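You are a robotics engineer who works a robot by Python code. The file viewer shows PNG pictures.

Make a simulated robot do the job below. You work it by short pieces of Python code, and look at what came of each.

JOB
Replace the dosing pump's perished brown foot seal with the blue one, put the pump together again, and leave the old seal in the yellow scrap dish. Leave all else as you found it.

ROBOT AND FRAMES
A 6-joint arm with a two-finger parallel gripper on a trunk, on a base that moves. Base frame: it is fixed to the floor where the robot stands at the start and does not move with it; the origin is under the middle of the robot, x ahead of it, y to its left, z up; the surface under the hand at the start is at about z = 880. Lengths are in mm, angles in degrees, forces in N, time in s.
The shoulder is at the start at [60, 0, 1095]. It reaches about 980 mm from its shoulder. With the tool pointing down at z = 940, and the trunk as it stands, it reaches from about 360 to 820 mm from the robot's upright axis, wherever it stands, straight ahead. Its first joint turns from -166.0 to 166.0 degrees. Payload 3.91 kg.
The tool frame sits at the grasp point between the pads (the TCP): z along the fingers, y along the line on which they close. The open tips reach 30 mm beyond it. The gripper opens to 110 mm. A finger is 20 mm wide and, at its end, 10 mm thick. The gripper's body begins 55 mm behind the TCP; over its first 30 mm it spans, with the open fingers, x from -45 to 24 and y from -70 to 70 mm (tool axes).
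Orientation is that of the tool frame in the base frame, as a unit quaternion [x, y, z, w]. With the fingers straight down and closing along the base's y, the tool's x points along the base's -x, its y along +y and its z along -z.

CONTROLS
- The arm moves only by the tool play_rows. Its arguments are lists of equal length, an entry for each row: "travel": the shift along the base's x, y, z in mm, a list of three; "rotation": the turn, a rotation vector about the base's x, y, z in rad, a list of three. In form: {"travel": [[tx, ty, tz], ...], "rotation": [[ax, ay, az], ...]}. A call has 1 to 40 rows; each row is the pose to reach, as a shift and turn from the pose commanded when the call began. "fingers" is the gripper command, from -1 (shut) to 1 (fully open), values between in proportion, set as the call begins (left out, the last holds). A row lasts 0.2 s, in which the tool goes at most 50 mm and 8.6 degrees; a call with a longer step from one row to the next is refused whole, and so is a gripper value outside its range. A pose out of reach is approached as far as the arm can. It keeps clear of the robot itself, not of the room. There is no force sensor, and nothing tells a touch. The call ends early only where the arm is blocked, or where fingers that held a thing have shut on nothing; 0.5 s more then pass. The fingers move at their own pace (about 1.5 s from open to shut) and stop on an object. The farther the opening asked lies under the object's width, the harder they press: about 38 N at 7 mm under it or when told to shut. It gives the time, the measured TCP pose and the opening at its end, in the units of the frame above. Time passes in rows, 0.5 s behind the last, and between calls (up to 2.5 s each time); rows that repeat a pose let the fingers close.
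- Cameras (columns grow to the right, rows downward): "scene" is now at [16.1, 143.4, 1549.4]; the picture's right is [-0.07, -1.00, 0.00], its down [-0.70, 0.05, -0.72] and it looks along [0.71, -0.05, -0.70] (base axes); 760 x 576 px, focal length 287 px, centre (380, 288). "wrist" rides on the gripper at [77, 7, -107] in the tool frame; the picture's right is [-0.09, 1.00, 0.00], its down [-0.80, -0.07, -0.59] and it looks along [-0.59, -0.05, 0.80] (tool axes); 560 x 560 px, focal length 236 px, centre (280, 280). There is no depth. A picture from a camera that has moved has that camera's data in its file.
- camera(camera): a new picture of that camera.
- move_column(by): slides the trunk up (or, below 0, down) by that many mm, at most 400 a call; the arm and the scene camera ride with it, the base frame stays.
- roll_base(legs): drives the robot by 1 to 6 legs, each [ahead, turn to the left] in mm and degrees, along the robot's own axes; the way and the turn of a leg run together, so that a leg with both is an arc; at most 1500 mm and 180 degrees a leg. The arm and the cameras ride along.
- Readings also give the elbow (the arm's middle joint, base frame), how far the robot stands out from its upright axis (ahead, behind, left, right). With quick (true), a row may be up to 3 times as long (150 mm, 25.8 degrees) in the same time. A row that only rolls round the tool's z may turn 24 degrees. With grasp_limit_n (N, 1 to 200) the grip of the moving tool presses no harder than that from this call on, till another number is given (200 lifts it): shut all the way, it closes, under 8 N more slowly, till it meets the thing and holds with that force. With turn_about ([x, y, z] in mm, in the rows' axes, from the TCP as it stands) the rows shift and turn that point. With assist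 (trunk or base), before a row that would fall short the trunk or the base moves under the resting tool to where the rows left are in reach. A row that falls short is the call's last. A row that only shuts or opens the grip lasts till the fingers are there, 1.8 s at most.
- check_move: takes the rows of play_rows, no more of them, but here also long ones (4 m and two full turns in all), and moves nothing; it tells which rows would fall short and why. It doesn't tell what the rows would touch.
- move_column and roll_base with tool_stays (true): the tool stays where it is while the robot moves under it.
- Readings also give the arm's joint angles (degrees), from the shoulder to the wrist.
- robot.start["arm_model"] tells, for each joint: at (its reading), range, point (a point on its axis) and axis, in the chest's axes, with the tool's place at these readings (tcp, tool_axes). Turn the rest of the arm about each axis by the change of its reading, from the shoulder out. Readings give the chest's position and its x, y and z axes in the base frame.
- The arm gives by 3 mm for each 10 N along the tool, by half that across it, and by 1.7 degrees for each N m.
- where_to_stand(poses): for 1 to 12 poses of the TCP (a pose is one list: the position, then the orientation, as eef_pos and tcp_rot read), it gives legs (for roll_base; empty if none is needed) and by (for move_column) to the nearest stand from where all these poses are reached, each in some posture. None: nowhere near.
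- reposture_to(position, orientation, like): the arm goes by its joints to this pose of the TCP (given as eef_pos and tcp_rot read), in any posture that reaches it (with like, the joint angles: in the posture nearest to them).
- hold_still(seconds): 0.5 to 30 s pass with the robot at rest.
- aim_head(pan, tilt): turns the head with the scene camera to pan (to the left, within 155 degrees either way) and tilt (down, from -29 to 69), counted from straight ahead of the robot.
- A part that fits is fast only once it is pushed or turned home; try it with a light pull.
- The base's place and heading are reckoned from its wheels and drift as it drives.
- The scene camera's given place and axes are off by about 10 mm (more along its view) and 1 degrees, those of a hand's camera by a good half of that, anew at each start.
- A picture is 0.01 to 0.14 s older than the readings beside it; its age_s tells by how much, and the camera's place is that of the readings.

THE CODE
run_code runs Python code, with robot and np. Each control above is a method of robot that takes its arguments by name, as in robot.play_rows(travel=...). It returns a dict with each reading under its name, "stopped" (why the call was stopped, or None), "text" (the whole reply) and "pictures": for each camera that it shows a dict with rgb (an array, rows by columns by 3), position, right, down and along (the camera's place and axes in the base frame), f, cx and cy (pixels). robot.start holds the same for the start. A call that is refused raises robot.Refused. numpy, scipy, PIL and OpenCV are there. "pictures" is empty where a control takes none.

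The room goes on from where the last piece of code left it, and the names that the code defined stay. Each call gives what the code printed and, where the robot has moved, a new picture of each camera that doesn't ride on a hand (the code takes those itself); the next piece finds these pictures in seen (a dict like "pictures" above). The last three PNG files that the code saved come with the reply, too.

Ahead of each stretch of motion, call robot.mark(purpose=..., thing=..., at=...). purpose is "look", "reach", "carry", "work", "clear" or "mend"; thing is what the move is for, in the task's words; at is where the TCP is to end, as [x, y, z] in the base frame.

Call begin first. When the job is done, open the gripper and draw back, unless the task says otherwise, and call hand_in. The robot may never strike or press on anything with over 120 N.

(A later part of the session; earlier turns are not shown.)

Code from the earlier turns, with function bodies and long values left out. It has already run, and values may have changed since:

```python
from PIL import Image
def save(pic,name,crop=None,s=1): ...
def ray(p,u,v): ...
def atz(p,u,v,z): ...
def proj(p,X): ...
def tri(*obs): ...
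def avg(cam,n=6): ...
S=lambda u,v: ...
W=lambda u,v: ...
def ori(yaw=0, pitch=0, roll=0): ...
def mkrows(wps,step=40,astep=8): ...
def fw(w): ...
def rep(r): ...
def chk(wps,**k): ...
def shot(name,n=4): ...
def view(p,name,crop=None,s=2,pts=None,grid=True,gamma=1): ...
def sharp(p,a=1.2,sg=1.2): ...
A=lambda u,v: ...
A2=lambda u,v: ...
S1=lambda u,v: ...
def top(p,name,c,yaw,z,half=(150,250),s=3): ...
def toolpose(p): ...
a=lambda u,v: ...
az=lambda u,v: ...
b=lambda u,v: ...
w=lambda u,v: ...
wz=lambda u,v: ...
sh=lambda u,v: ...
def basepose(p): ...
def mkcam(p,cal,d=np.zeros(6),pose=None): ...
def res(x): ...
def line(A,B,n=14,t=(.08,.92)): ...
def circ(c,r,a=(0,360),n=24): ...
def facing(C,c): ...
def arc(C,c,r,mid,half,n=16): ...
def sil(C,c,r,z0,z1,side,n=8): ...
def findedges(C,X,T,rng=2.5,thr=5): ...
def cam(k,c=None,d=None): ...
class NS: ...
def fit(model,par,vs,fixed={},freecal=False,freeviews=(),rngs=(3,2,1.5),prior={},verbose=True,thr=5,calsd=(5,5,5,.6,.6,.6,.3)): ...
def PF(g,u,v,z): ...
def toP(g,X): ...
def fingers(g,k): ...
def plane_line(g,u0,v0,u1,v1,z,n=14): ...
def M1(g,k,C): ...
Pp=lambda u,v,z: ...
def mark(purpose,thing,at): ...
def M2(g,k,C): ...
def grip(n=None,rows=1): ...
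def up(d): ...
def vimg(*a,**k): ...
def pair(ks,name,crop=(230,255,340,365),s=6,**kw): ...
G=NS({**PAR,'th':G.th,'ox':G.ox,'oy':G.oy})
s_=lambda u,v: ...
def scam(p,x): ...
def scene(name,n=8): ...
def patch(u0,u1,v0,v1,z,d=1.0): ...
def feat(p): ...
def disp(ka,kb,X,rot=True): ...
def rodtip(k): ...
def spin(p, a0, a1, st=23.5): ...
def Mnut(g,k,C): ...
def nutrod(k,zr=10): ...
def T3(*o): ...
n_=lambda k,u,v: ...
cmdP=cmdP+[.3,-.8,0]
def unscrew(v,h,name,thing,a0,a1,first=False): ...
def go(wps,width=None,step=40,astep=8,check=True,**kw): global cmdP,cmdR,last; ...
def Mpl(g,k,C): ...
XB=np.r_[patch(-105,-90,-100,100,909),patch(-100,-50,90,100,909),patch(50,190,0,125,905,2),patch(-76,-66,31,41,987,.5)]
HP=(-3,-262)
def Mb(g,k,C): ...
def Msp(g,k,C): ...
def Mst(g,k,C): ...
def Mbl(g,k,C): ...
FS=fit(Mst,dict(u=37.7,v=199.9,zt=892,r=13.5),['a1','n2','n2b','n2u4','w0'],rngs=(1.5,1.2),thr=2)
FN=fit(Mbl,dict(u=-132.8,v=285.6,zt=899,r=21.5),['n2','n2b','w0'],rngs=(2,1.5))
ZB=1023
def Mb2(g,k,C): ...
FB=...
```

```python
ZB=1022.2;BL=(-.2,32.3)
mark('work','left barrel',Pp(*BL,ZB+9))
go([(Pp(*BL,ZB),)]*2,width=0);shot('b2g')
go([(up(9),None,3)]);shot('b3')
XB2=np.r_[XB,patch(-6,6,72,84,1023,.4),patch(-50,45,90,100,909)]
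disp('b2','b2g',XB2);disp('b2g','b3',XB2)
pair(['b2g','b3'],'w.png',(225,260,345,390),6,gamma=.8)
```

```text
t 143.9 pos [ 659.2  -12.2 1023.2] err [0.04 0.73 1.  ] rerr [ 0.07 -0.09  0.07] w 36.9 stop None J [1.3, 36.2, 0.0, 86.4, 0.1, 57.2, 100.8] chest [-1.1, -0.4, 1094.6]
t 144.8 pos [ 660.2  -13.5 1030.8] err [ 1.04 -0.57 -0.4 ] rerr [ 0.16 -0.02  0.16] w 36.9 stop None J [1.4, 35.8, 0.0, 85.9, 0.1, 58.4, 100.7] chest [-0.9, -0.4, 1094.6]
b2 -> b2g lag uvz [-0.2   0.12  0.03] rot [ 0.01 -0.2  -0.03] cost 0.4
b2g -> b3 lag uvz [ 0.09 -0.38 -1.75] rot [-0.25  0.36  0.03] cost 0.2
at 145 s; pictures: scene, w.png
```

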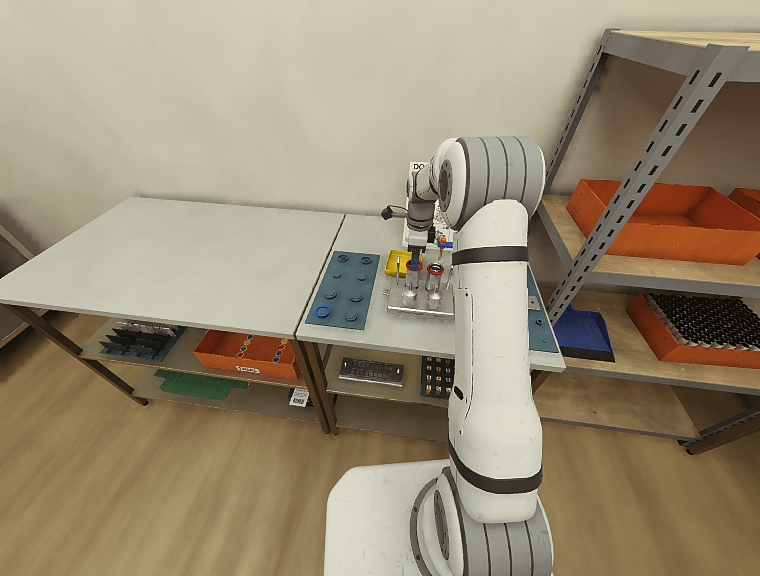

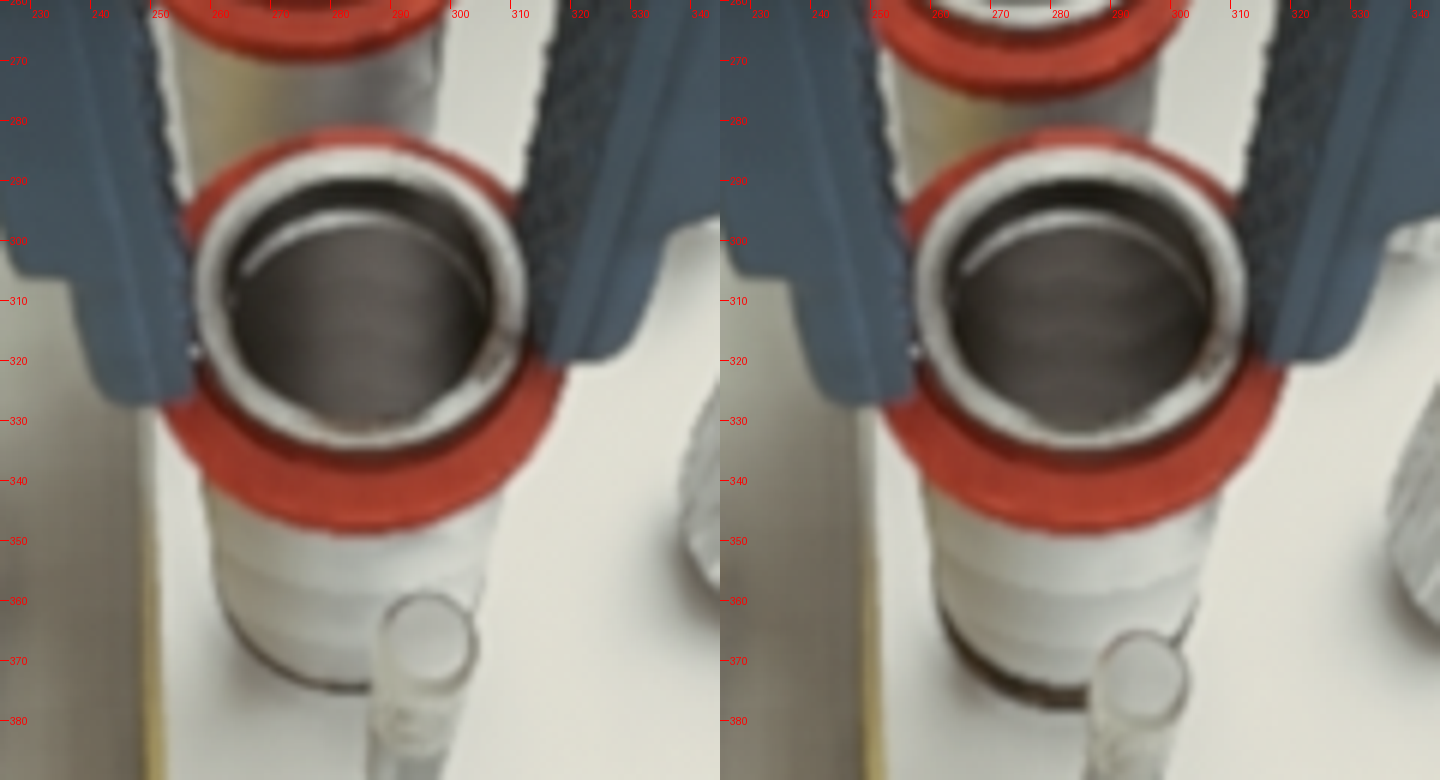

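```python
ST=(37.6,199.5)
mark('carry','left barrel',Pp(*ST,993))
go([(Pp(*BL,1046),None,5),(Pp(*BL,1075),None,14)]);shot('b4',8)
go([(Pp(14,36,1082),None,10),(Pp(44,56,1084),None,20),(Pp(52,100,1082),None,24),(Pp(42,180,1074),None,28),(Pp(*ST,1066),None,12)])
shot('b5',8)
pair(['b4','b5'],'w.png',(225,260,345,410),6,gamma=.8,pts=np.r_[circ(Pp(*ST,893.5),13.1)[0],circ(Pp(0,32,913.6),21.5)[0]])
```

```text
t 146.5 pos [ 659.1  -12.2 1076.4] err [-0.06  0.73  1.4 ] rerr [0.18 0.14 0.07] w 36.9 stop None J [1.2, 33.1, 0.0, 83.1, 0.1, 63.9, 100.8] chest [-1.0, -0.4, 1094.6]
t 149.2 pos [ 732.2  143.1 1065.2] err [ 0.63  0.65 -0.8 ] rerr [0.18 0.14 0.07] w 36.9 stop None J [-11.9, 47.4, 0.0, 58.7, 0.1, 73.9, 114.1] chest [-0.8, -0.3, 1094.6]
at 149 s; pictures: scene, w.png
```

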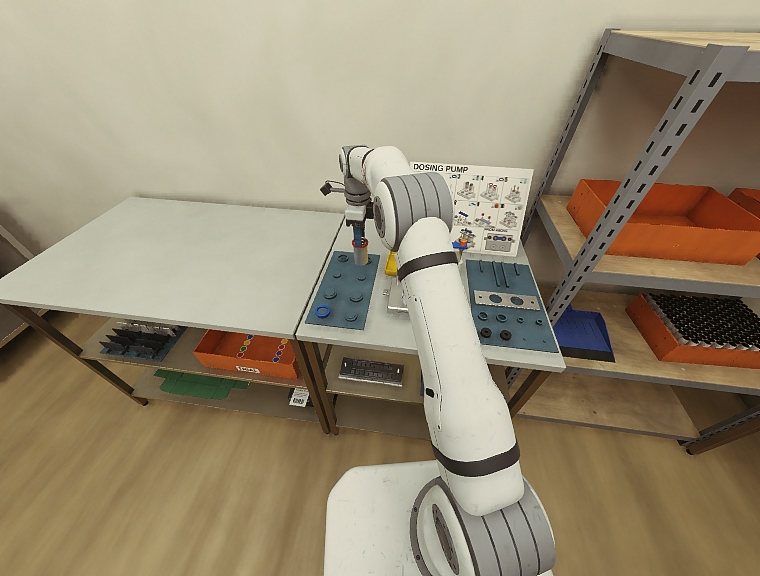

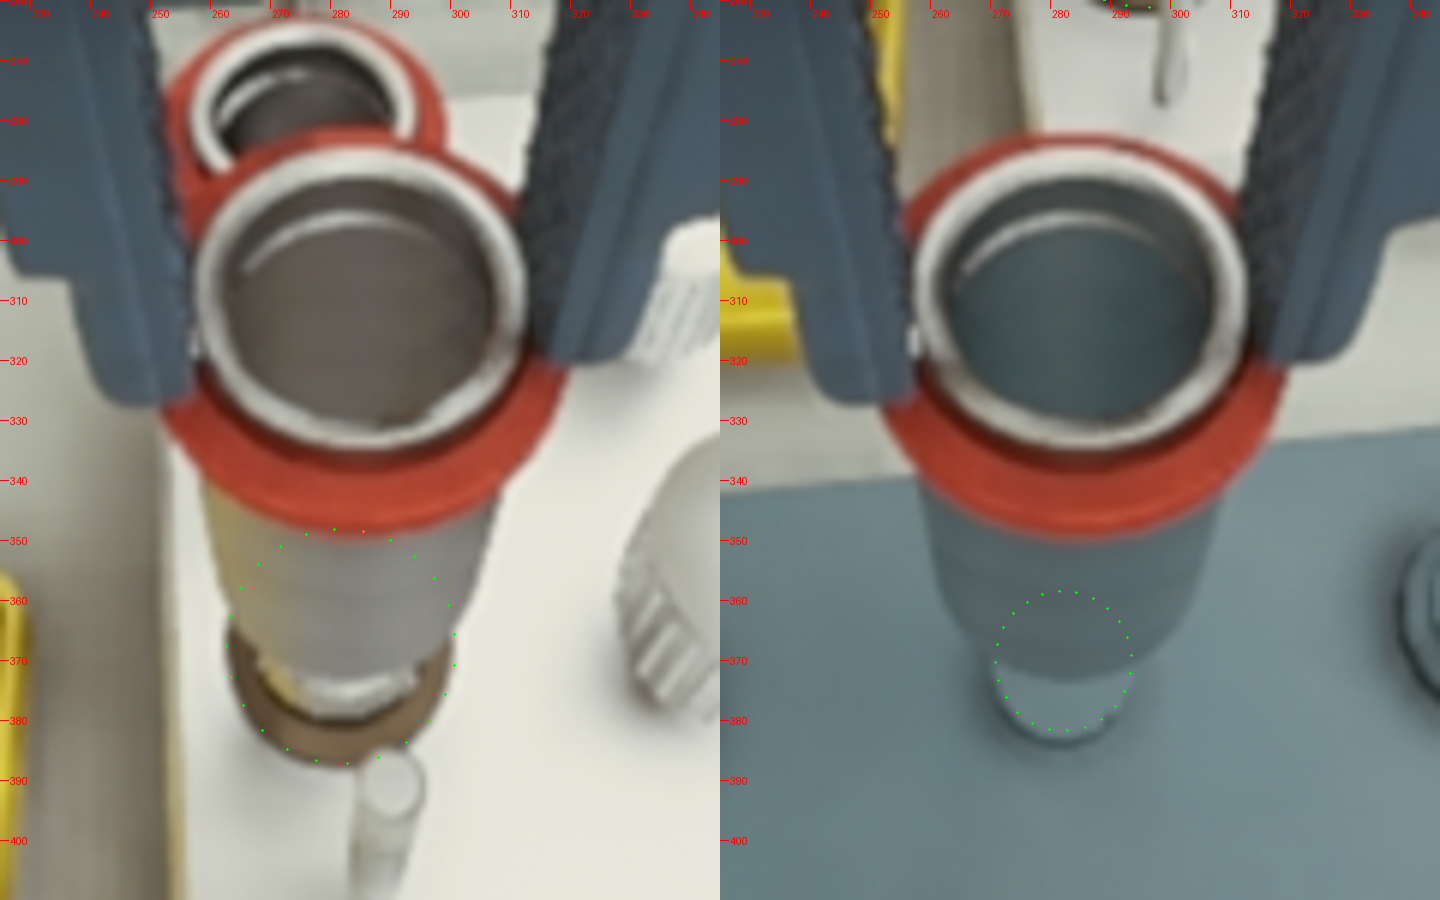

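```python
ST=(37.7,199.8)
go([(Pp(*ST,1022),None,22),(Pp(*ST,1008),None,7)]);shot('b6')
go([(Pp(*ST,993.5),None,3)]);shot('b7')
XL=np.r_[patch(-75,-20,170,310,893,1.5),patch(15,60,260,305,893,1.5),patch(105,160,170,310,893,1.5),patch(-100,0,150,160,885,1.5),patch(80,170,150,160,885,1.5),patch(-100,170,325,350,884,1.5)]
disp('b6','b7',XL)
pair(['b6','b7'],'w.png',(225,260,345,410),6,gamma=.8)
```

```text
t 151.2 pos [ 731.7  142.5 1009.2] err [-0.03 -0.22  1.2 ] rerr [0.18 0.14 0.07] w 36.9 stop None J [-11.9, 50.0, 0.0, 62.8, 0.1, 67.1, 114.0] chest [-0.9, -0.3, 1094.6]
t 152.4 pos [732.9 143.  993.3] err [ 1.17  0.28 -0.2 ] rerr [0.18 0.14 0.07] w 36.9 stop None J [-11.9, 50.8, 0.0, 63.7, 0.1, 65.5, 114.0] chest [-0.7, -0.3, 1094.6]
b6 -> b7 lag uvz [-0.02  0.01 -0.33] rot [-0.11  0.06 -0.01] cost 0.13
at 152 s; pictures: scene, w.png
```

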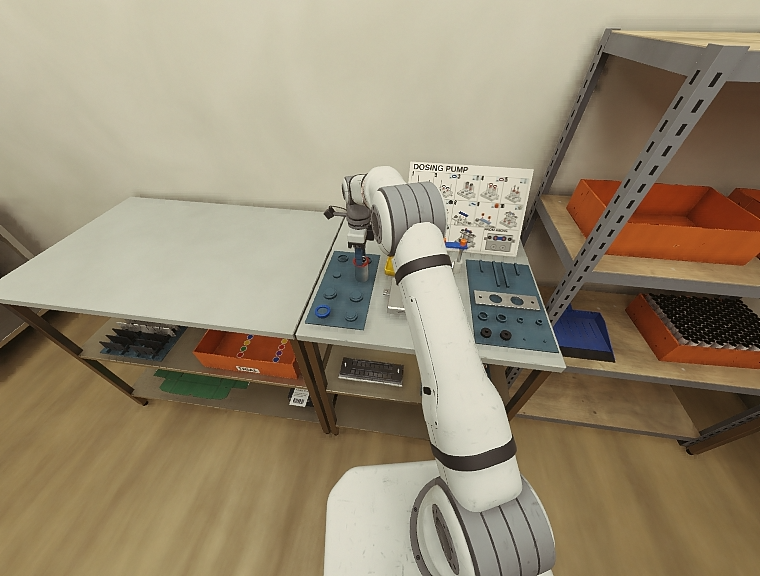

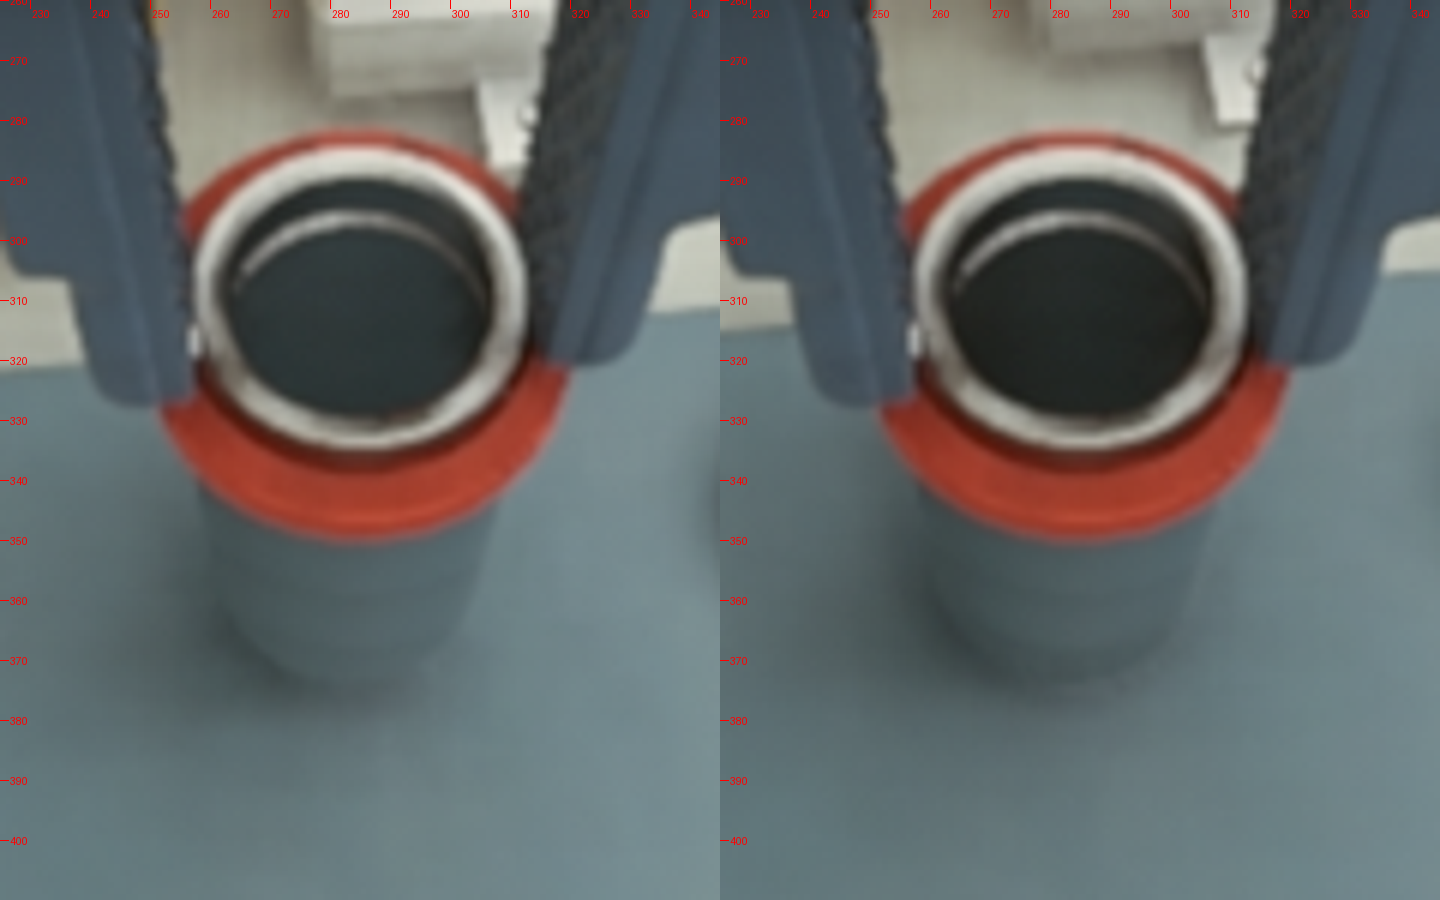

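```python
go([(Pp(*ST,991),None,1.5)]);shot('b8')
disp('b7','b8',XL);disp('b7','b8',XL,False)
pair(['b7','b8'],'w.png',(225,260,345,410),6,gamma=.8)
```

```text
t 153.1 pos [730.6 142.7 992.8] err [-1.13 -0.02  1.8 ] rerr [ 0.07 -0.09  0.16] w 36.9 stop None J [-12.0, 50.9, 0.0, 63.9, 0.1, 65.2, 114.1] chest [-1.0, -0.3, 1094.7]
b7 -> b8 lag uvz [-0.11 -0.02  1.03] rot [0.04 0.03 0.01] cost 0.061
b7 -> b8 lag uvz [-0.22  0.06  1.19] rot [-0. -0.  0.] cost 0.06
at 153 s; pictures: scene, w.png
```

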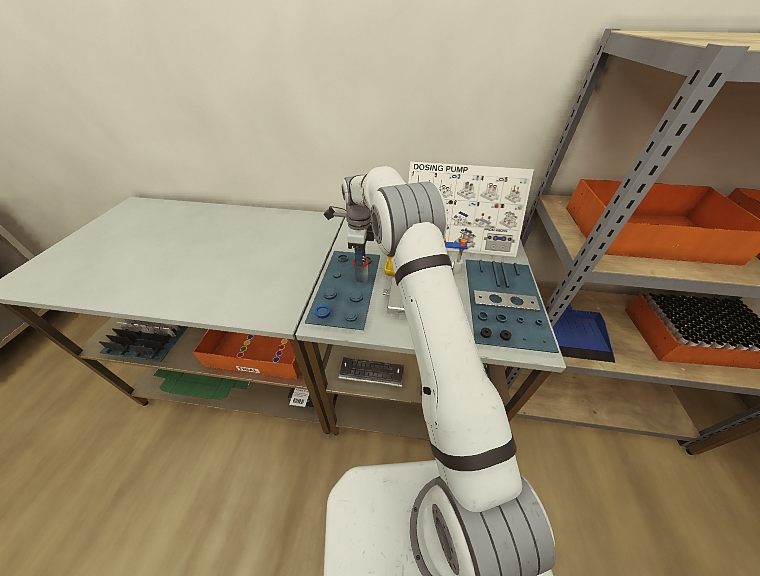

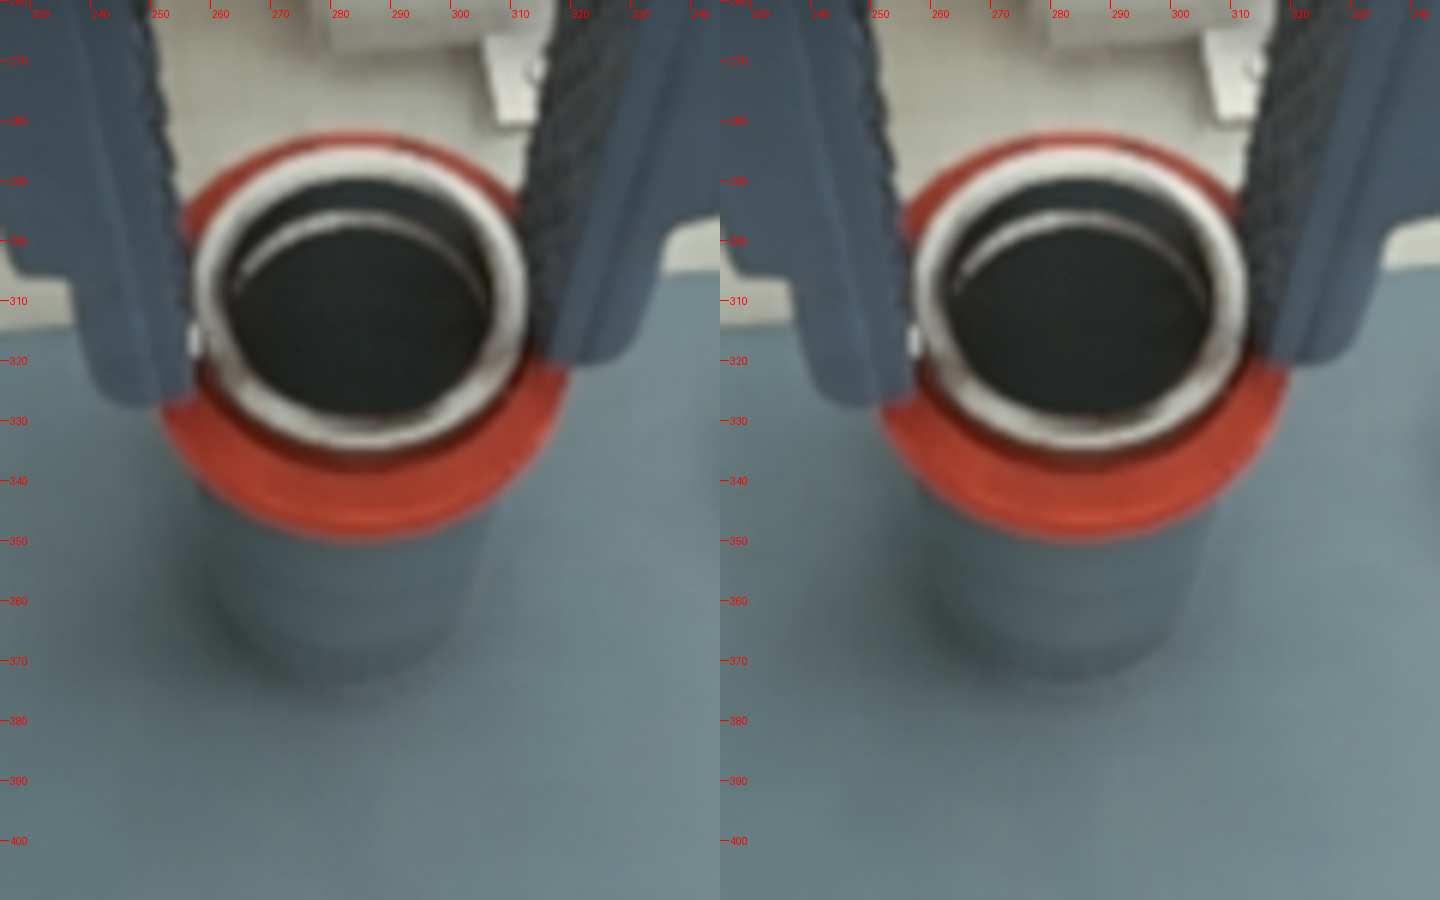

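```python
mark('clear','left barrel',Pp(*ST,1020))
go([(Pp(*ST,992.6),)],width=54);shot('b9')
mark('reach','brown foot seal',Pp(0,32.3,941))
go([(Pp(*ST,1015),None,12),(Pp(32,170,1062),None,35),(Pp(20,120,1072),None,40),(Pp(2,44,1072),None,40),(Pp(*BL,1055),None,22),(Pp(*BL,985),None,24)])
shot('o1',8)
def Mo(g,k,C):
    c=Pp(g.u,g.v,0);z=lambda h:c+[0,0,h]
    return [arc(C,z(g.zt),g.ro,180,85,20),arc(C,z(g.zt-g.t),g.ro,0,85,20)]
FO=fit(Mo,dict(u=0,v=32.3,ro=21.5),['o1'],fixed=dict(zt=915,t=4))
view(sharp(FO.C['o1']),'w.png',(200,240,420,460),5,pts=FO.pts['o1']);pair(['b8','b9'],'w2.png',(225,260,345,410),4,gamma=.8)
view(scene('s7'),'s.png',(360,190,470,320),8)
```

```text
t 153.7 pos [732.1 141.7 993.6] err [ 0.37 -1.02  1.  ] rerr [ 0.16 -0.02  0.16] w 53.8 stop None J [-12.0, 50.9, 0.0, 63.6, 0.1, 65.4, 114.1] chest [-1.1, -0.3, 1094.6]
t 156.6 pos [659.7 -12.7 984. ] err [ 0.54  0.23 -1.  ] rerr [ 0.16 -0.02  0.16] w 53.8 stop None J [1.3, 39.0, 0.0, 87.9, 0.1, 53.2, 100.8] chest [-1.3, -0.3, 1094.7]
u=0.19(0.19) v=33.21(0.16) ro=21.72(0.13) | n 33 rms 0.4
at 157 s; pictures: scene, w.png, w2.png, s.png
```

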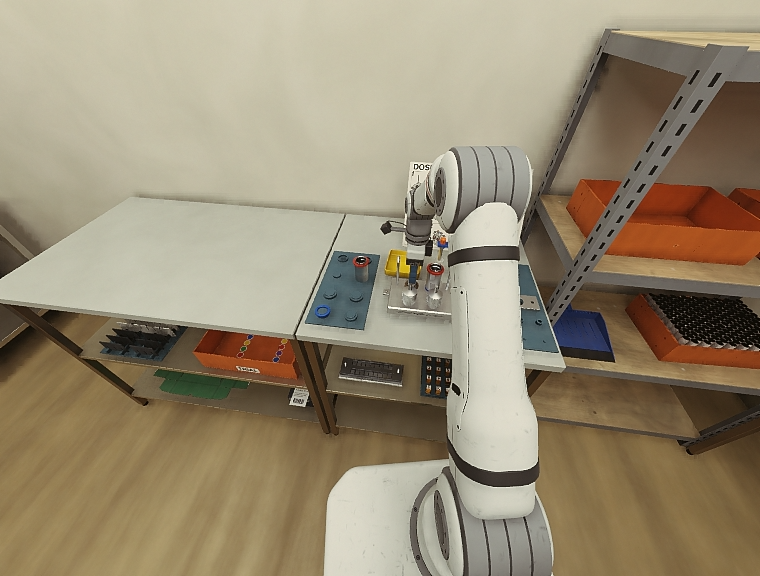

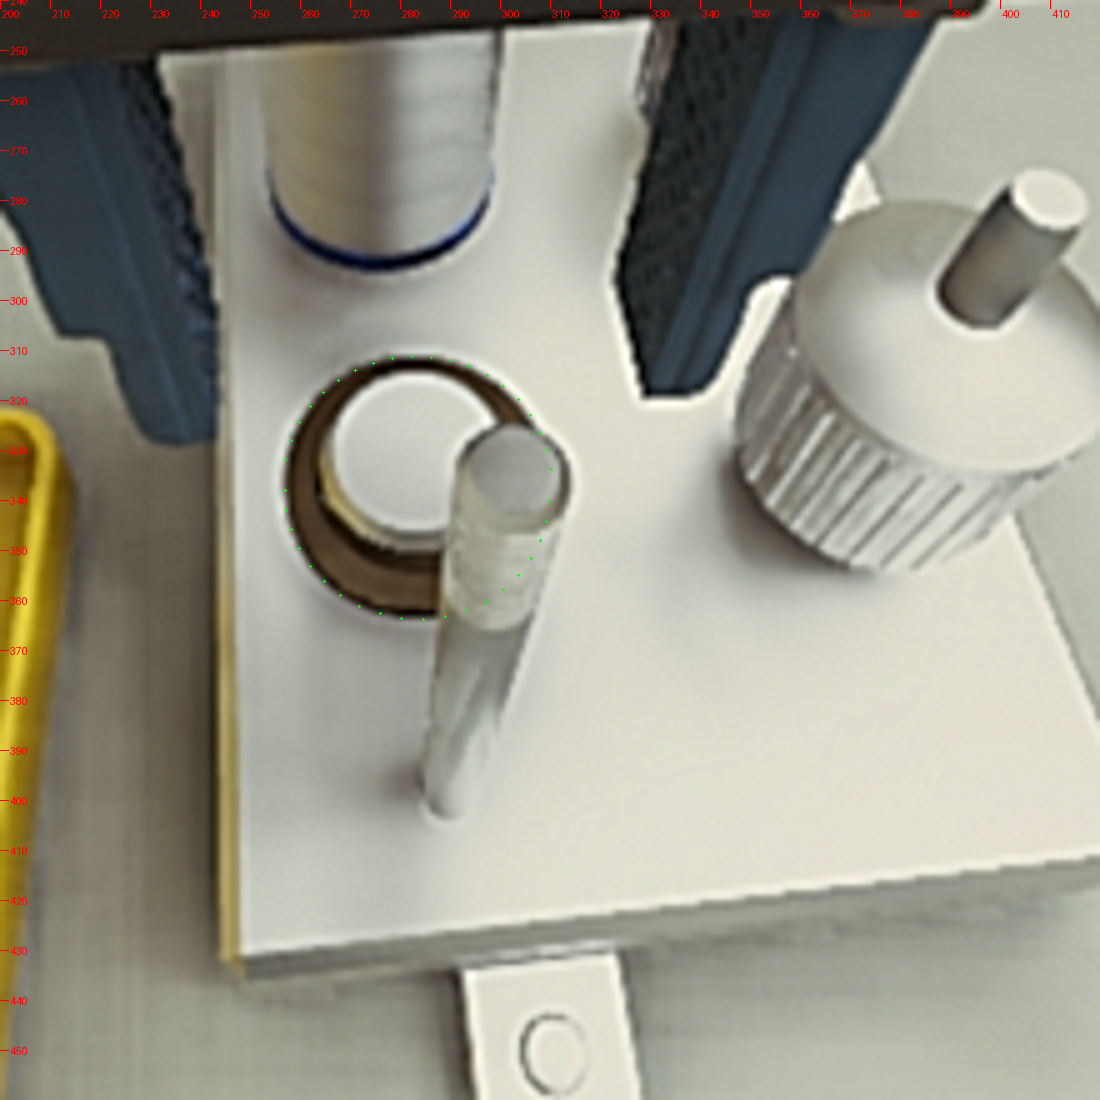

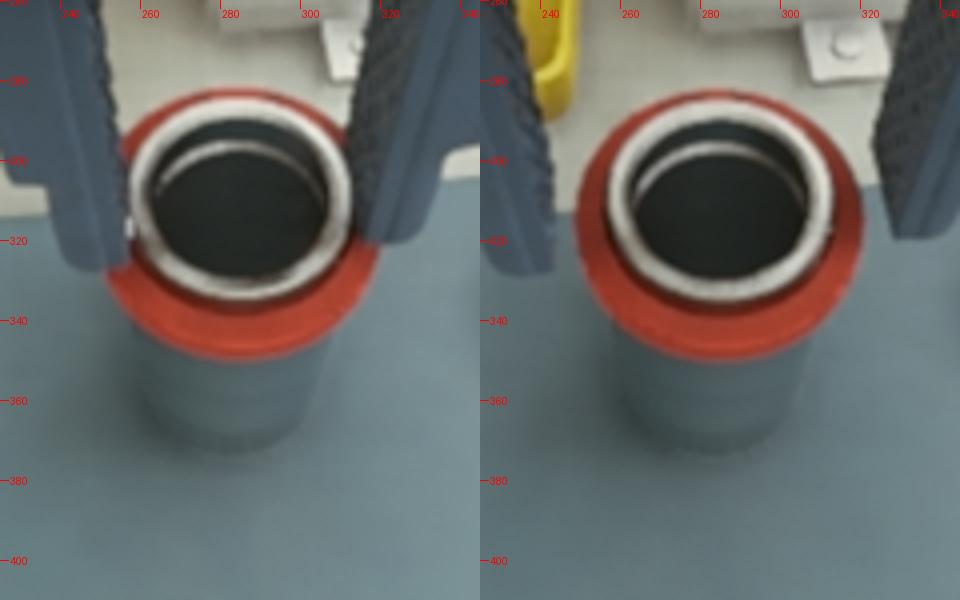

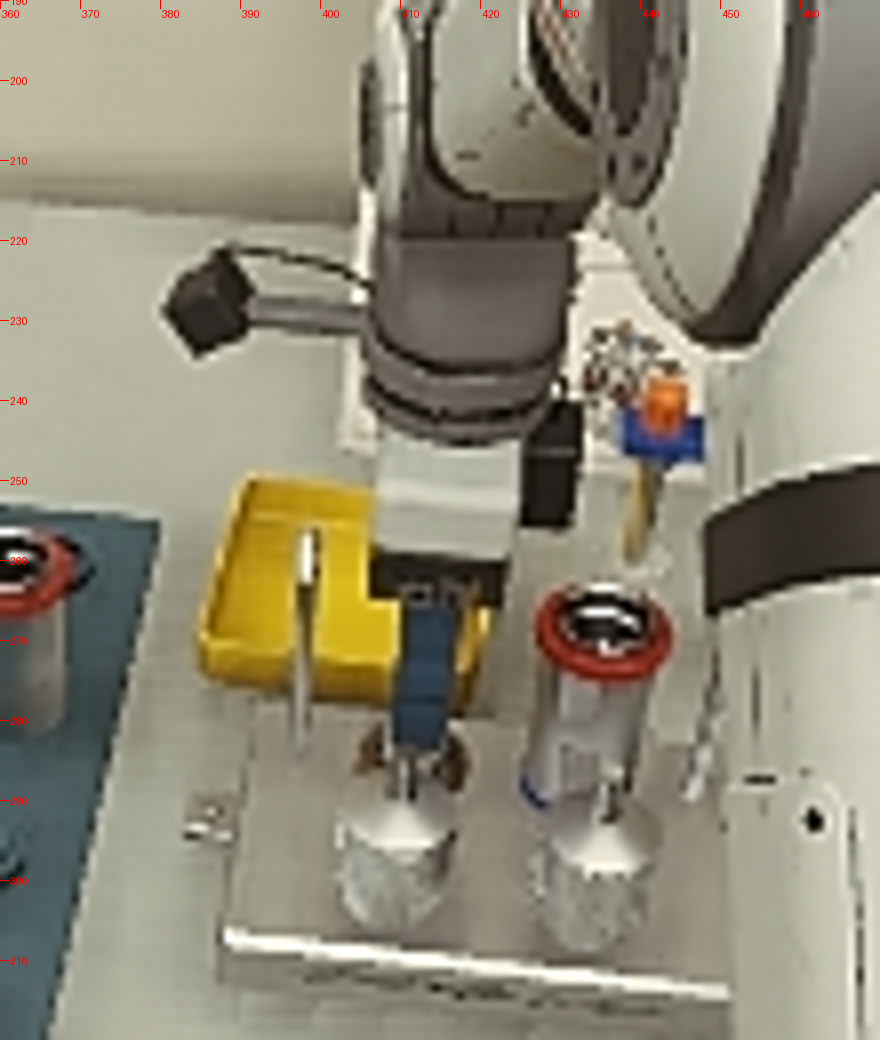

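```python
SL=(0,32.7)
go([(Pp(*SL,952),None,14),(Pp(*SL,946),None,6),(Pp(*SL,940.5),None,3)]);shot('o2',8)
def Mbase(g,k,C):
    l=lambda *a:plane_line(G,*a)
    c=Pp(g.u,g.v,0);z=lambda h:c+[0,0,h]
    return [arc(C,z(g.zt),g.ro,180,85,20),arc(C,z(g.zb),g.ro,0,85,20),arc(C,Pp(g.us,g.vs,g.zs),g.rs,180,70)]
FO=fit(Mbase,dict(u=0,v=32.7,ro=21.5,zt=915,zb=910.5,us=0,zs=922),['o1','o2'],fixed=dict(vs=32.5,rs=14),rngs=(2,1.5))
XO=np.r_[patch(-60,45,85,100,910.5),patch(30,42,0,100,910.5),patch(-25,25,8,58,914),patch(-40,-15,97,120,884),patch(55,190,0,125,905,2)]
disp('o1','o2',XO)
view(sharp(FO.C['o2']),'w.png',(215,250,355,370),8,pts=FO.pts['o2'],gamma=.7)
view(scene('s8'),'s.png',(360,200,470,320),8)
```

```text
t 158.0 pos [658.3 -14.  940.9] err [-1.14 -1.42  0.4 ] rerr [ 0.16 -0.02  0.16] w 53.8 stop None J [1.3, 42.5, 0.0, 89.2, 0.1, 48.3, 100.8] chest [-1.1, -0.3, 1094.6]
u=0.31(0.20) v=32.08(0.99) ro=21.58(0.34) zt=913.15(2.08) zb=908.69(2.29) us=0.04(0.24) zs=922.71(0.26) | n 83 rms 0.54
o1 -> o2 lag uvz [ 0.04 -0.77 -0.22] rot [ 0.35 -0.19 -0.1 ] cost 0.953
at 158 s; pictures: scene, w.png, s.png
```

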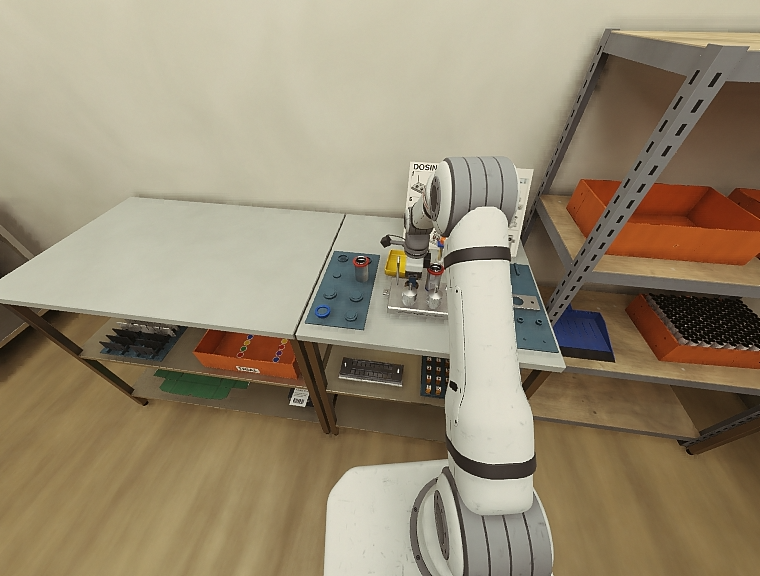

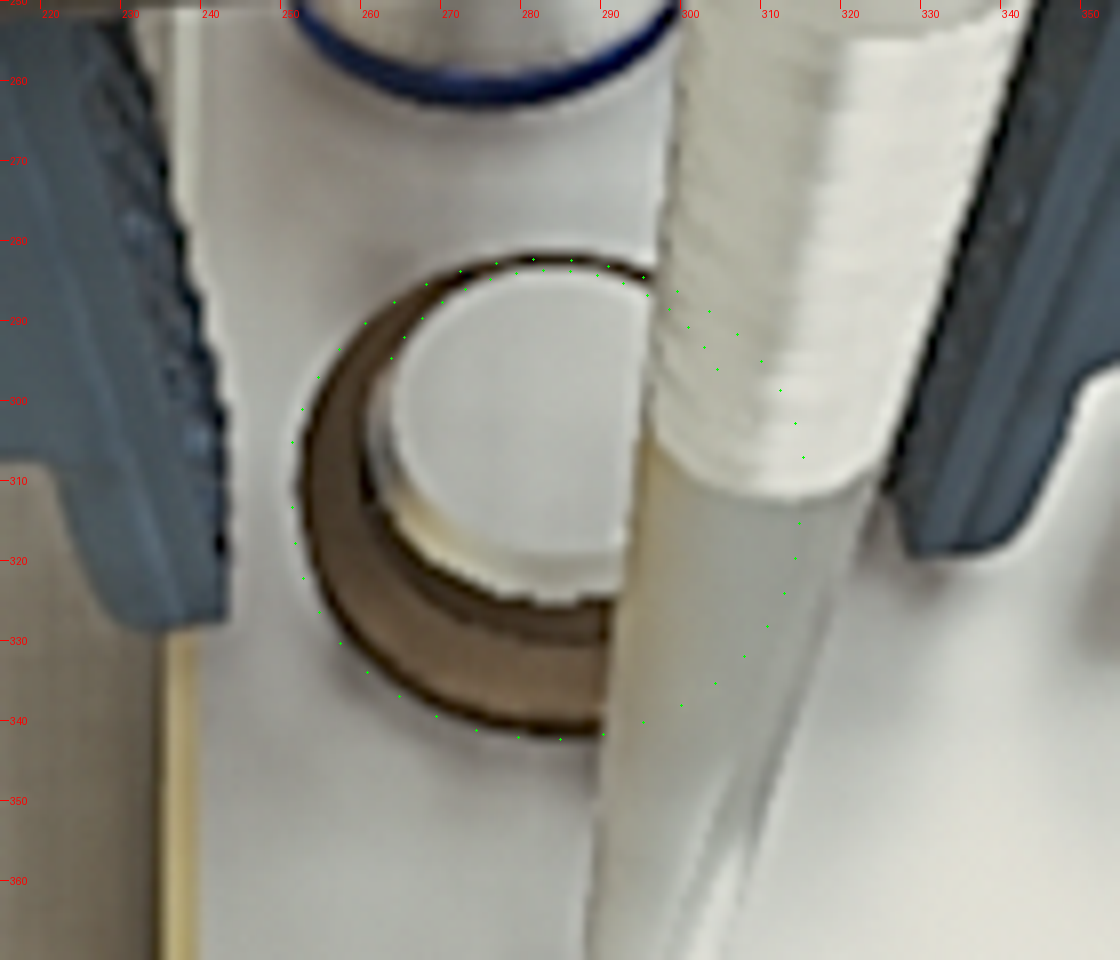

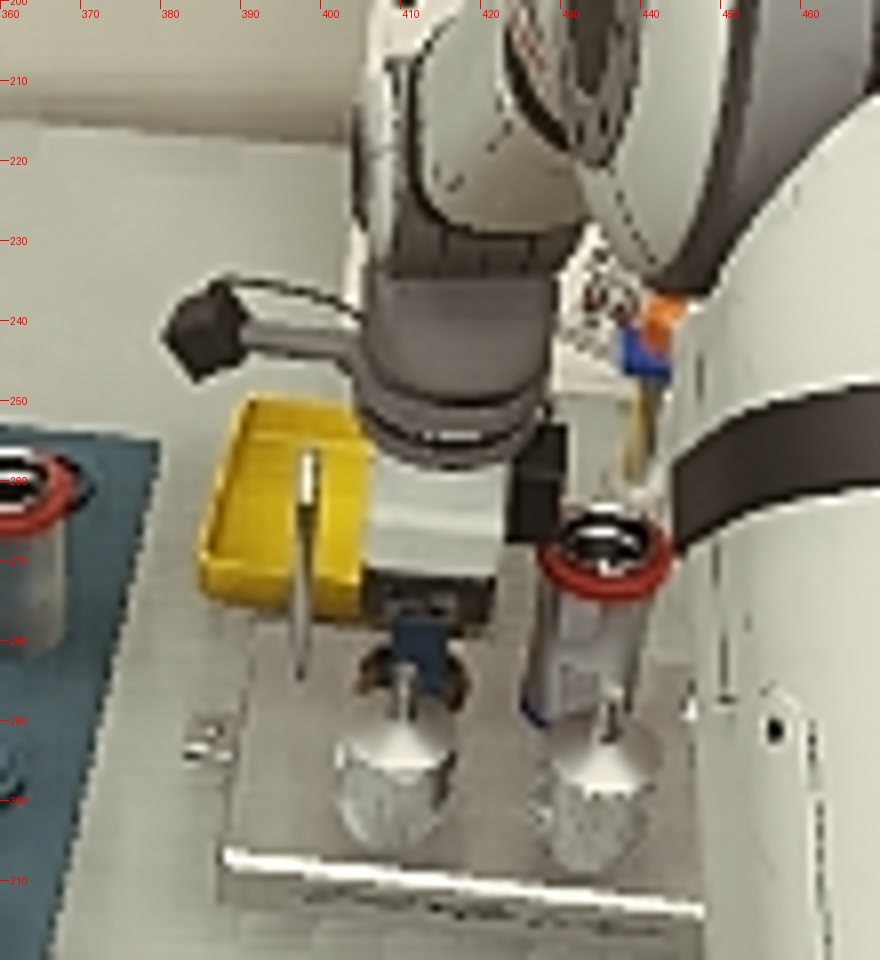

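```python
mark('work','brown foot seal',Pp(*SL,962))
grip(25);shot('o3')
go([(up(21),None,4.2)]);shot('o4')
disp('o2','o3',XO)
pair(['o3','o4'],'w.png',(225,250,345,370),6,gamma=.7)
```

```text
t 159.4 pos [657.9 -13.9 941.3] err [-1.54 -1.32  0.8 ] rerr [ 0.07 -0.09  0.16] w 42.8 stop None J [1.3, 42.5, 0.0, 89.3, 0.1, 48.3, 100.8] chest [-1.3, -0.4, 1094.6]
t 160.9 pos [659.8 -12.8 961.6] err [ 0.36 -0.22  0.1 ] rerr [ 0.07 -0.09  0.16] w 42.8 stop None J [1.3, 40.8, 0.0, 88.8, 0.1, 50.4, 100.8] chest [-1.1, -0.4, 1094.6]
o2 -> o3 lag uvz [-0.29 -0.02  0.36] rot [ 0.   -0.01  0.02] cost 0.451
at 161 s; pictures: scene, w.png
```

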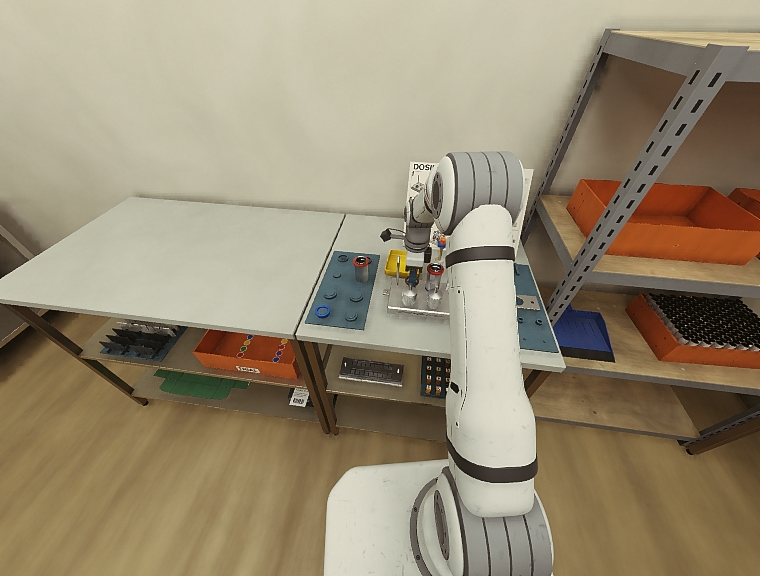

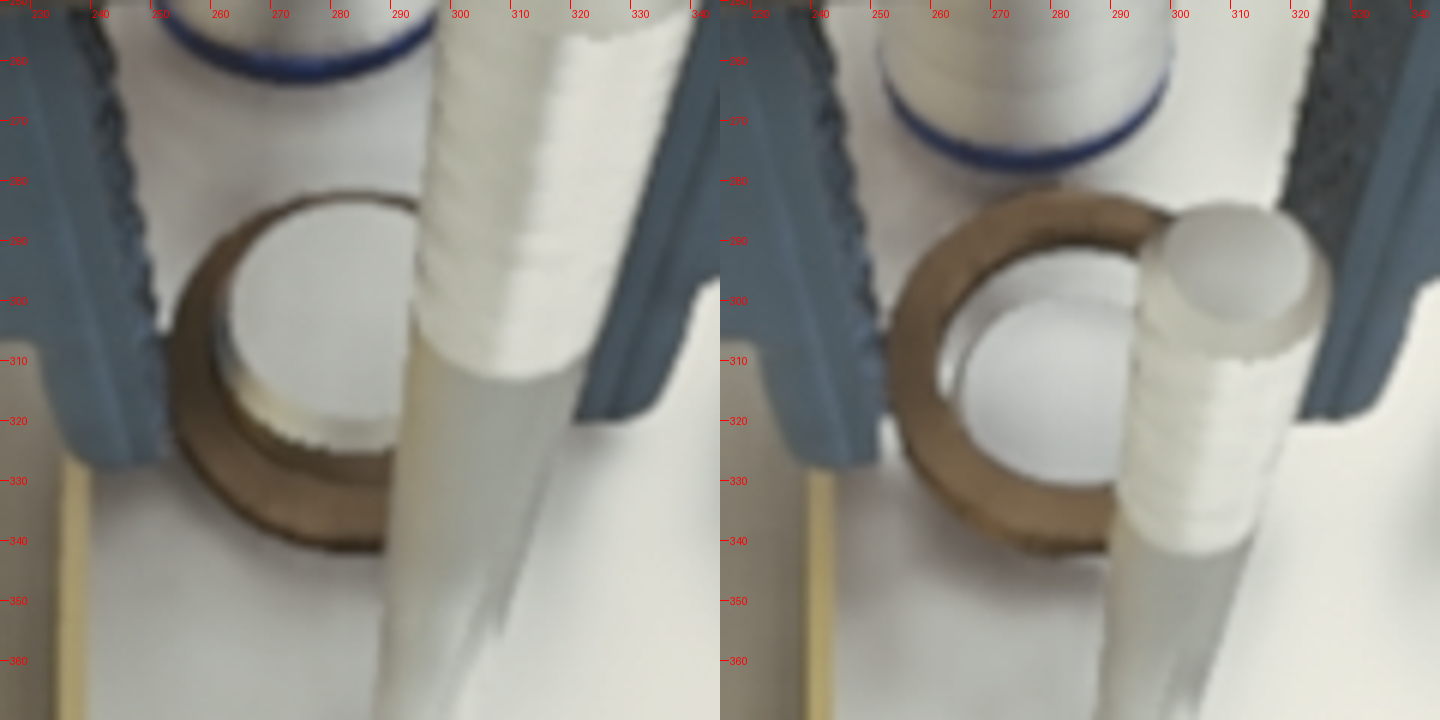

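```python
mark('carry','brown foot seal',Pp(124,64,913.5))
go([(Pp(4,32.7,980),None,19),(Pp(25,33,990),None,24),(Pp(80,40,988),None,30),(Pp(116,60,962),None,26),(Pp(124,64,935),None,15),(Pp(124,64,921),None,7),(Pp(124,64,913.5),None,3)])
shot('o5');view(cam('o5'),'w.png',(100,220,480,500),3)
```

```text
t 163.7 pos [788.2  -7.7 914.6] err [0.94 0.59 1.1 ] rerr [ 0.22 -0.27  0.16] w 42.8 stop None J [0.7, 63.5, 0.0, 51.0, 0.1, 65.2, 101.4] chest [-1.4, -0.4, 1094.7]
at 164 s; pictures: scene, w.png
```

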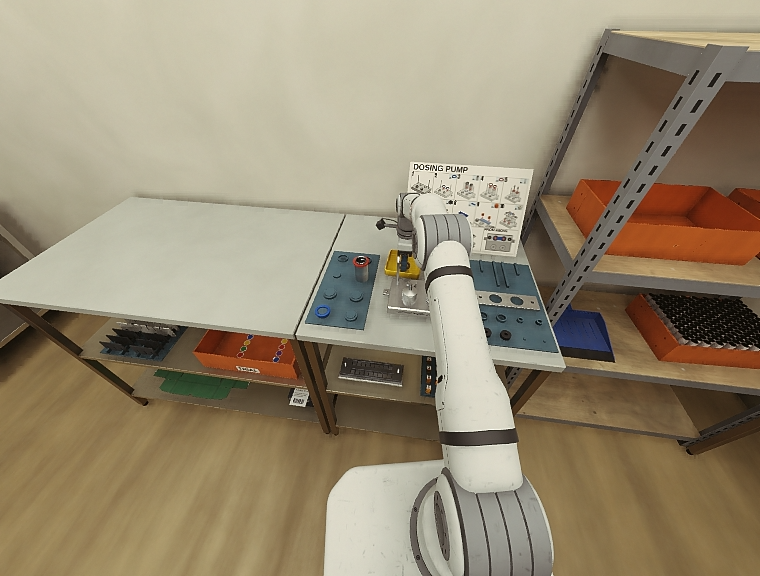

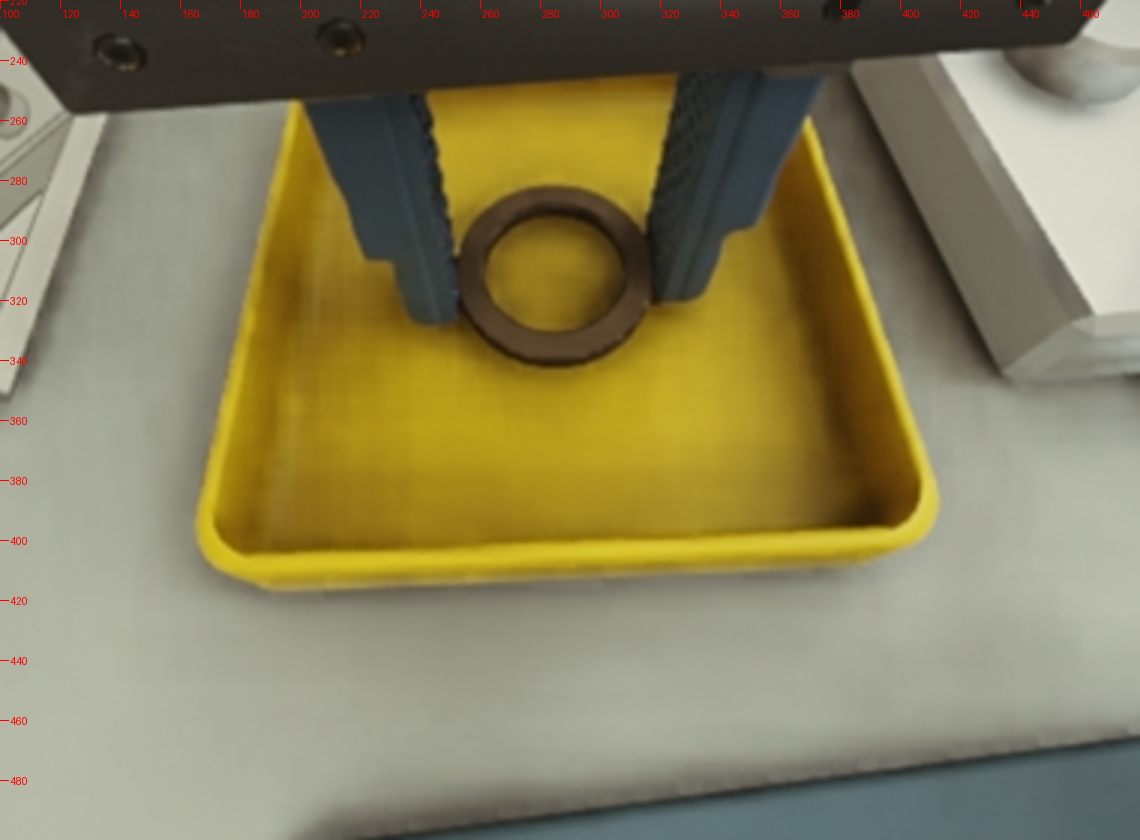

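```python
mark('clear','brown foot seal',Pp(124,64,950))
go([(up(1.5),)],width=56);shot('o6')
NB=(-132.2,285)
mark('reach','blue foot seal',Pp(*NB,926))
go([(Pp(124,64,950),None,18),(Pp(112,85,1020),None,40),(Pp(70,130,1045),None,40),(Pp(-40,235,1040),None,45),(Pp(-115,278,1005),None,35),(Pp(*NB,965),None,22)])
shot('nb1',8)
def Mbl2(g,k,C):
    return [arc(C,Pp(g.u,g.v,g.zt),g.r,180,85),arc(C,Pp(g.u,g.v,g.zt-4),g.r,0,85)]
FN=fit(Mbl2,dict(u=-132.2,v=285,zt=901,r=21.5),['n2','n2b','w0','nb1'],freeviews=['n2','n2b','nb1'],rngs=(3,2,1.5))
view(sharp(FN.C['nb1']),'w.png',(215,260,355,380),8,pts=FN.pts['nb1'],gamma=.7);view('o6','w2.png',(100,220,480,500),2)
```

```text
t 164.5 pos [788.   -7.7 914.2] err [ 0.74  0.59 -0.8 ] rerr [-0.05  0.25  0.07] w 55.9 stop None J [0.7, 63.7, 0.0, 50.6, 0.1, 65.8, 101.4] chest [-1.0, -0.4, 1094.6]
t 168.1 pos [583.4 263.  963.7] err [-0.37  0.98 -1.3 ] rerr [-0.05  0.25  0.07] w 55.9 stop None J [-26.5, 38.9, 0.0, 91.7, 0.1, 49.5, 128.6] chest [-1.2, -0.3, 1094.6]
u=-131.98(0.25) v=285.10(0.29) zt=902.77(0.44) r=21.24(0.09) | n 117 rms 0.47
n2 [ 0.16 -0.25 -0.25 -0.06 -0.03 -0.01]
n2b [ 0.23  0.13 -0.07 -0.   -0.03 -0.04]
nb1 [ 0.04 -0.57  0.21 -0.03 -0.   -0.  ]
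at 168 s; pictures: scene, w.png, w2.png
```

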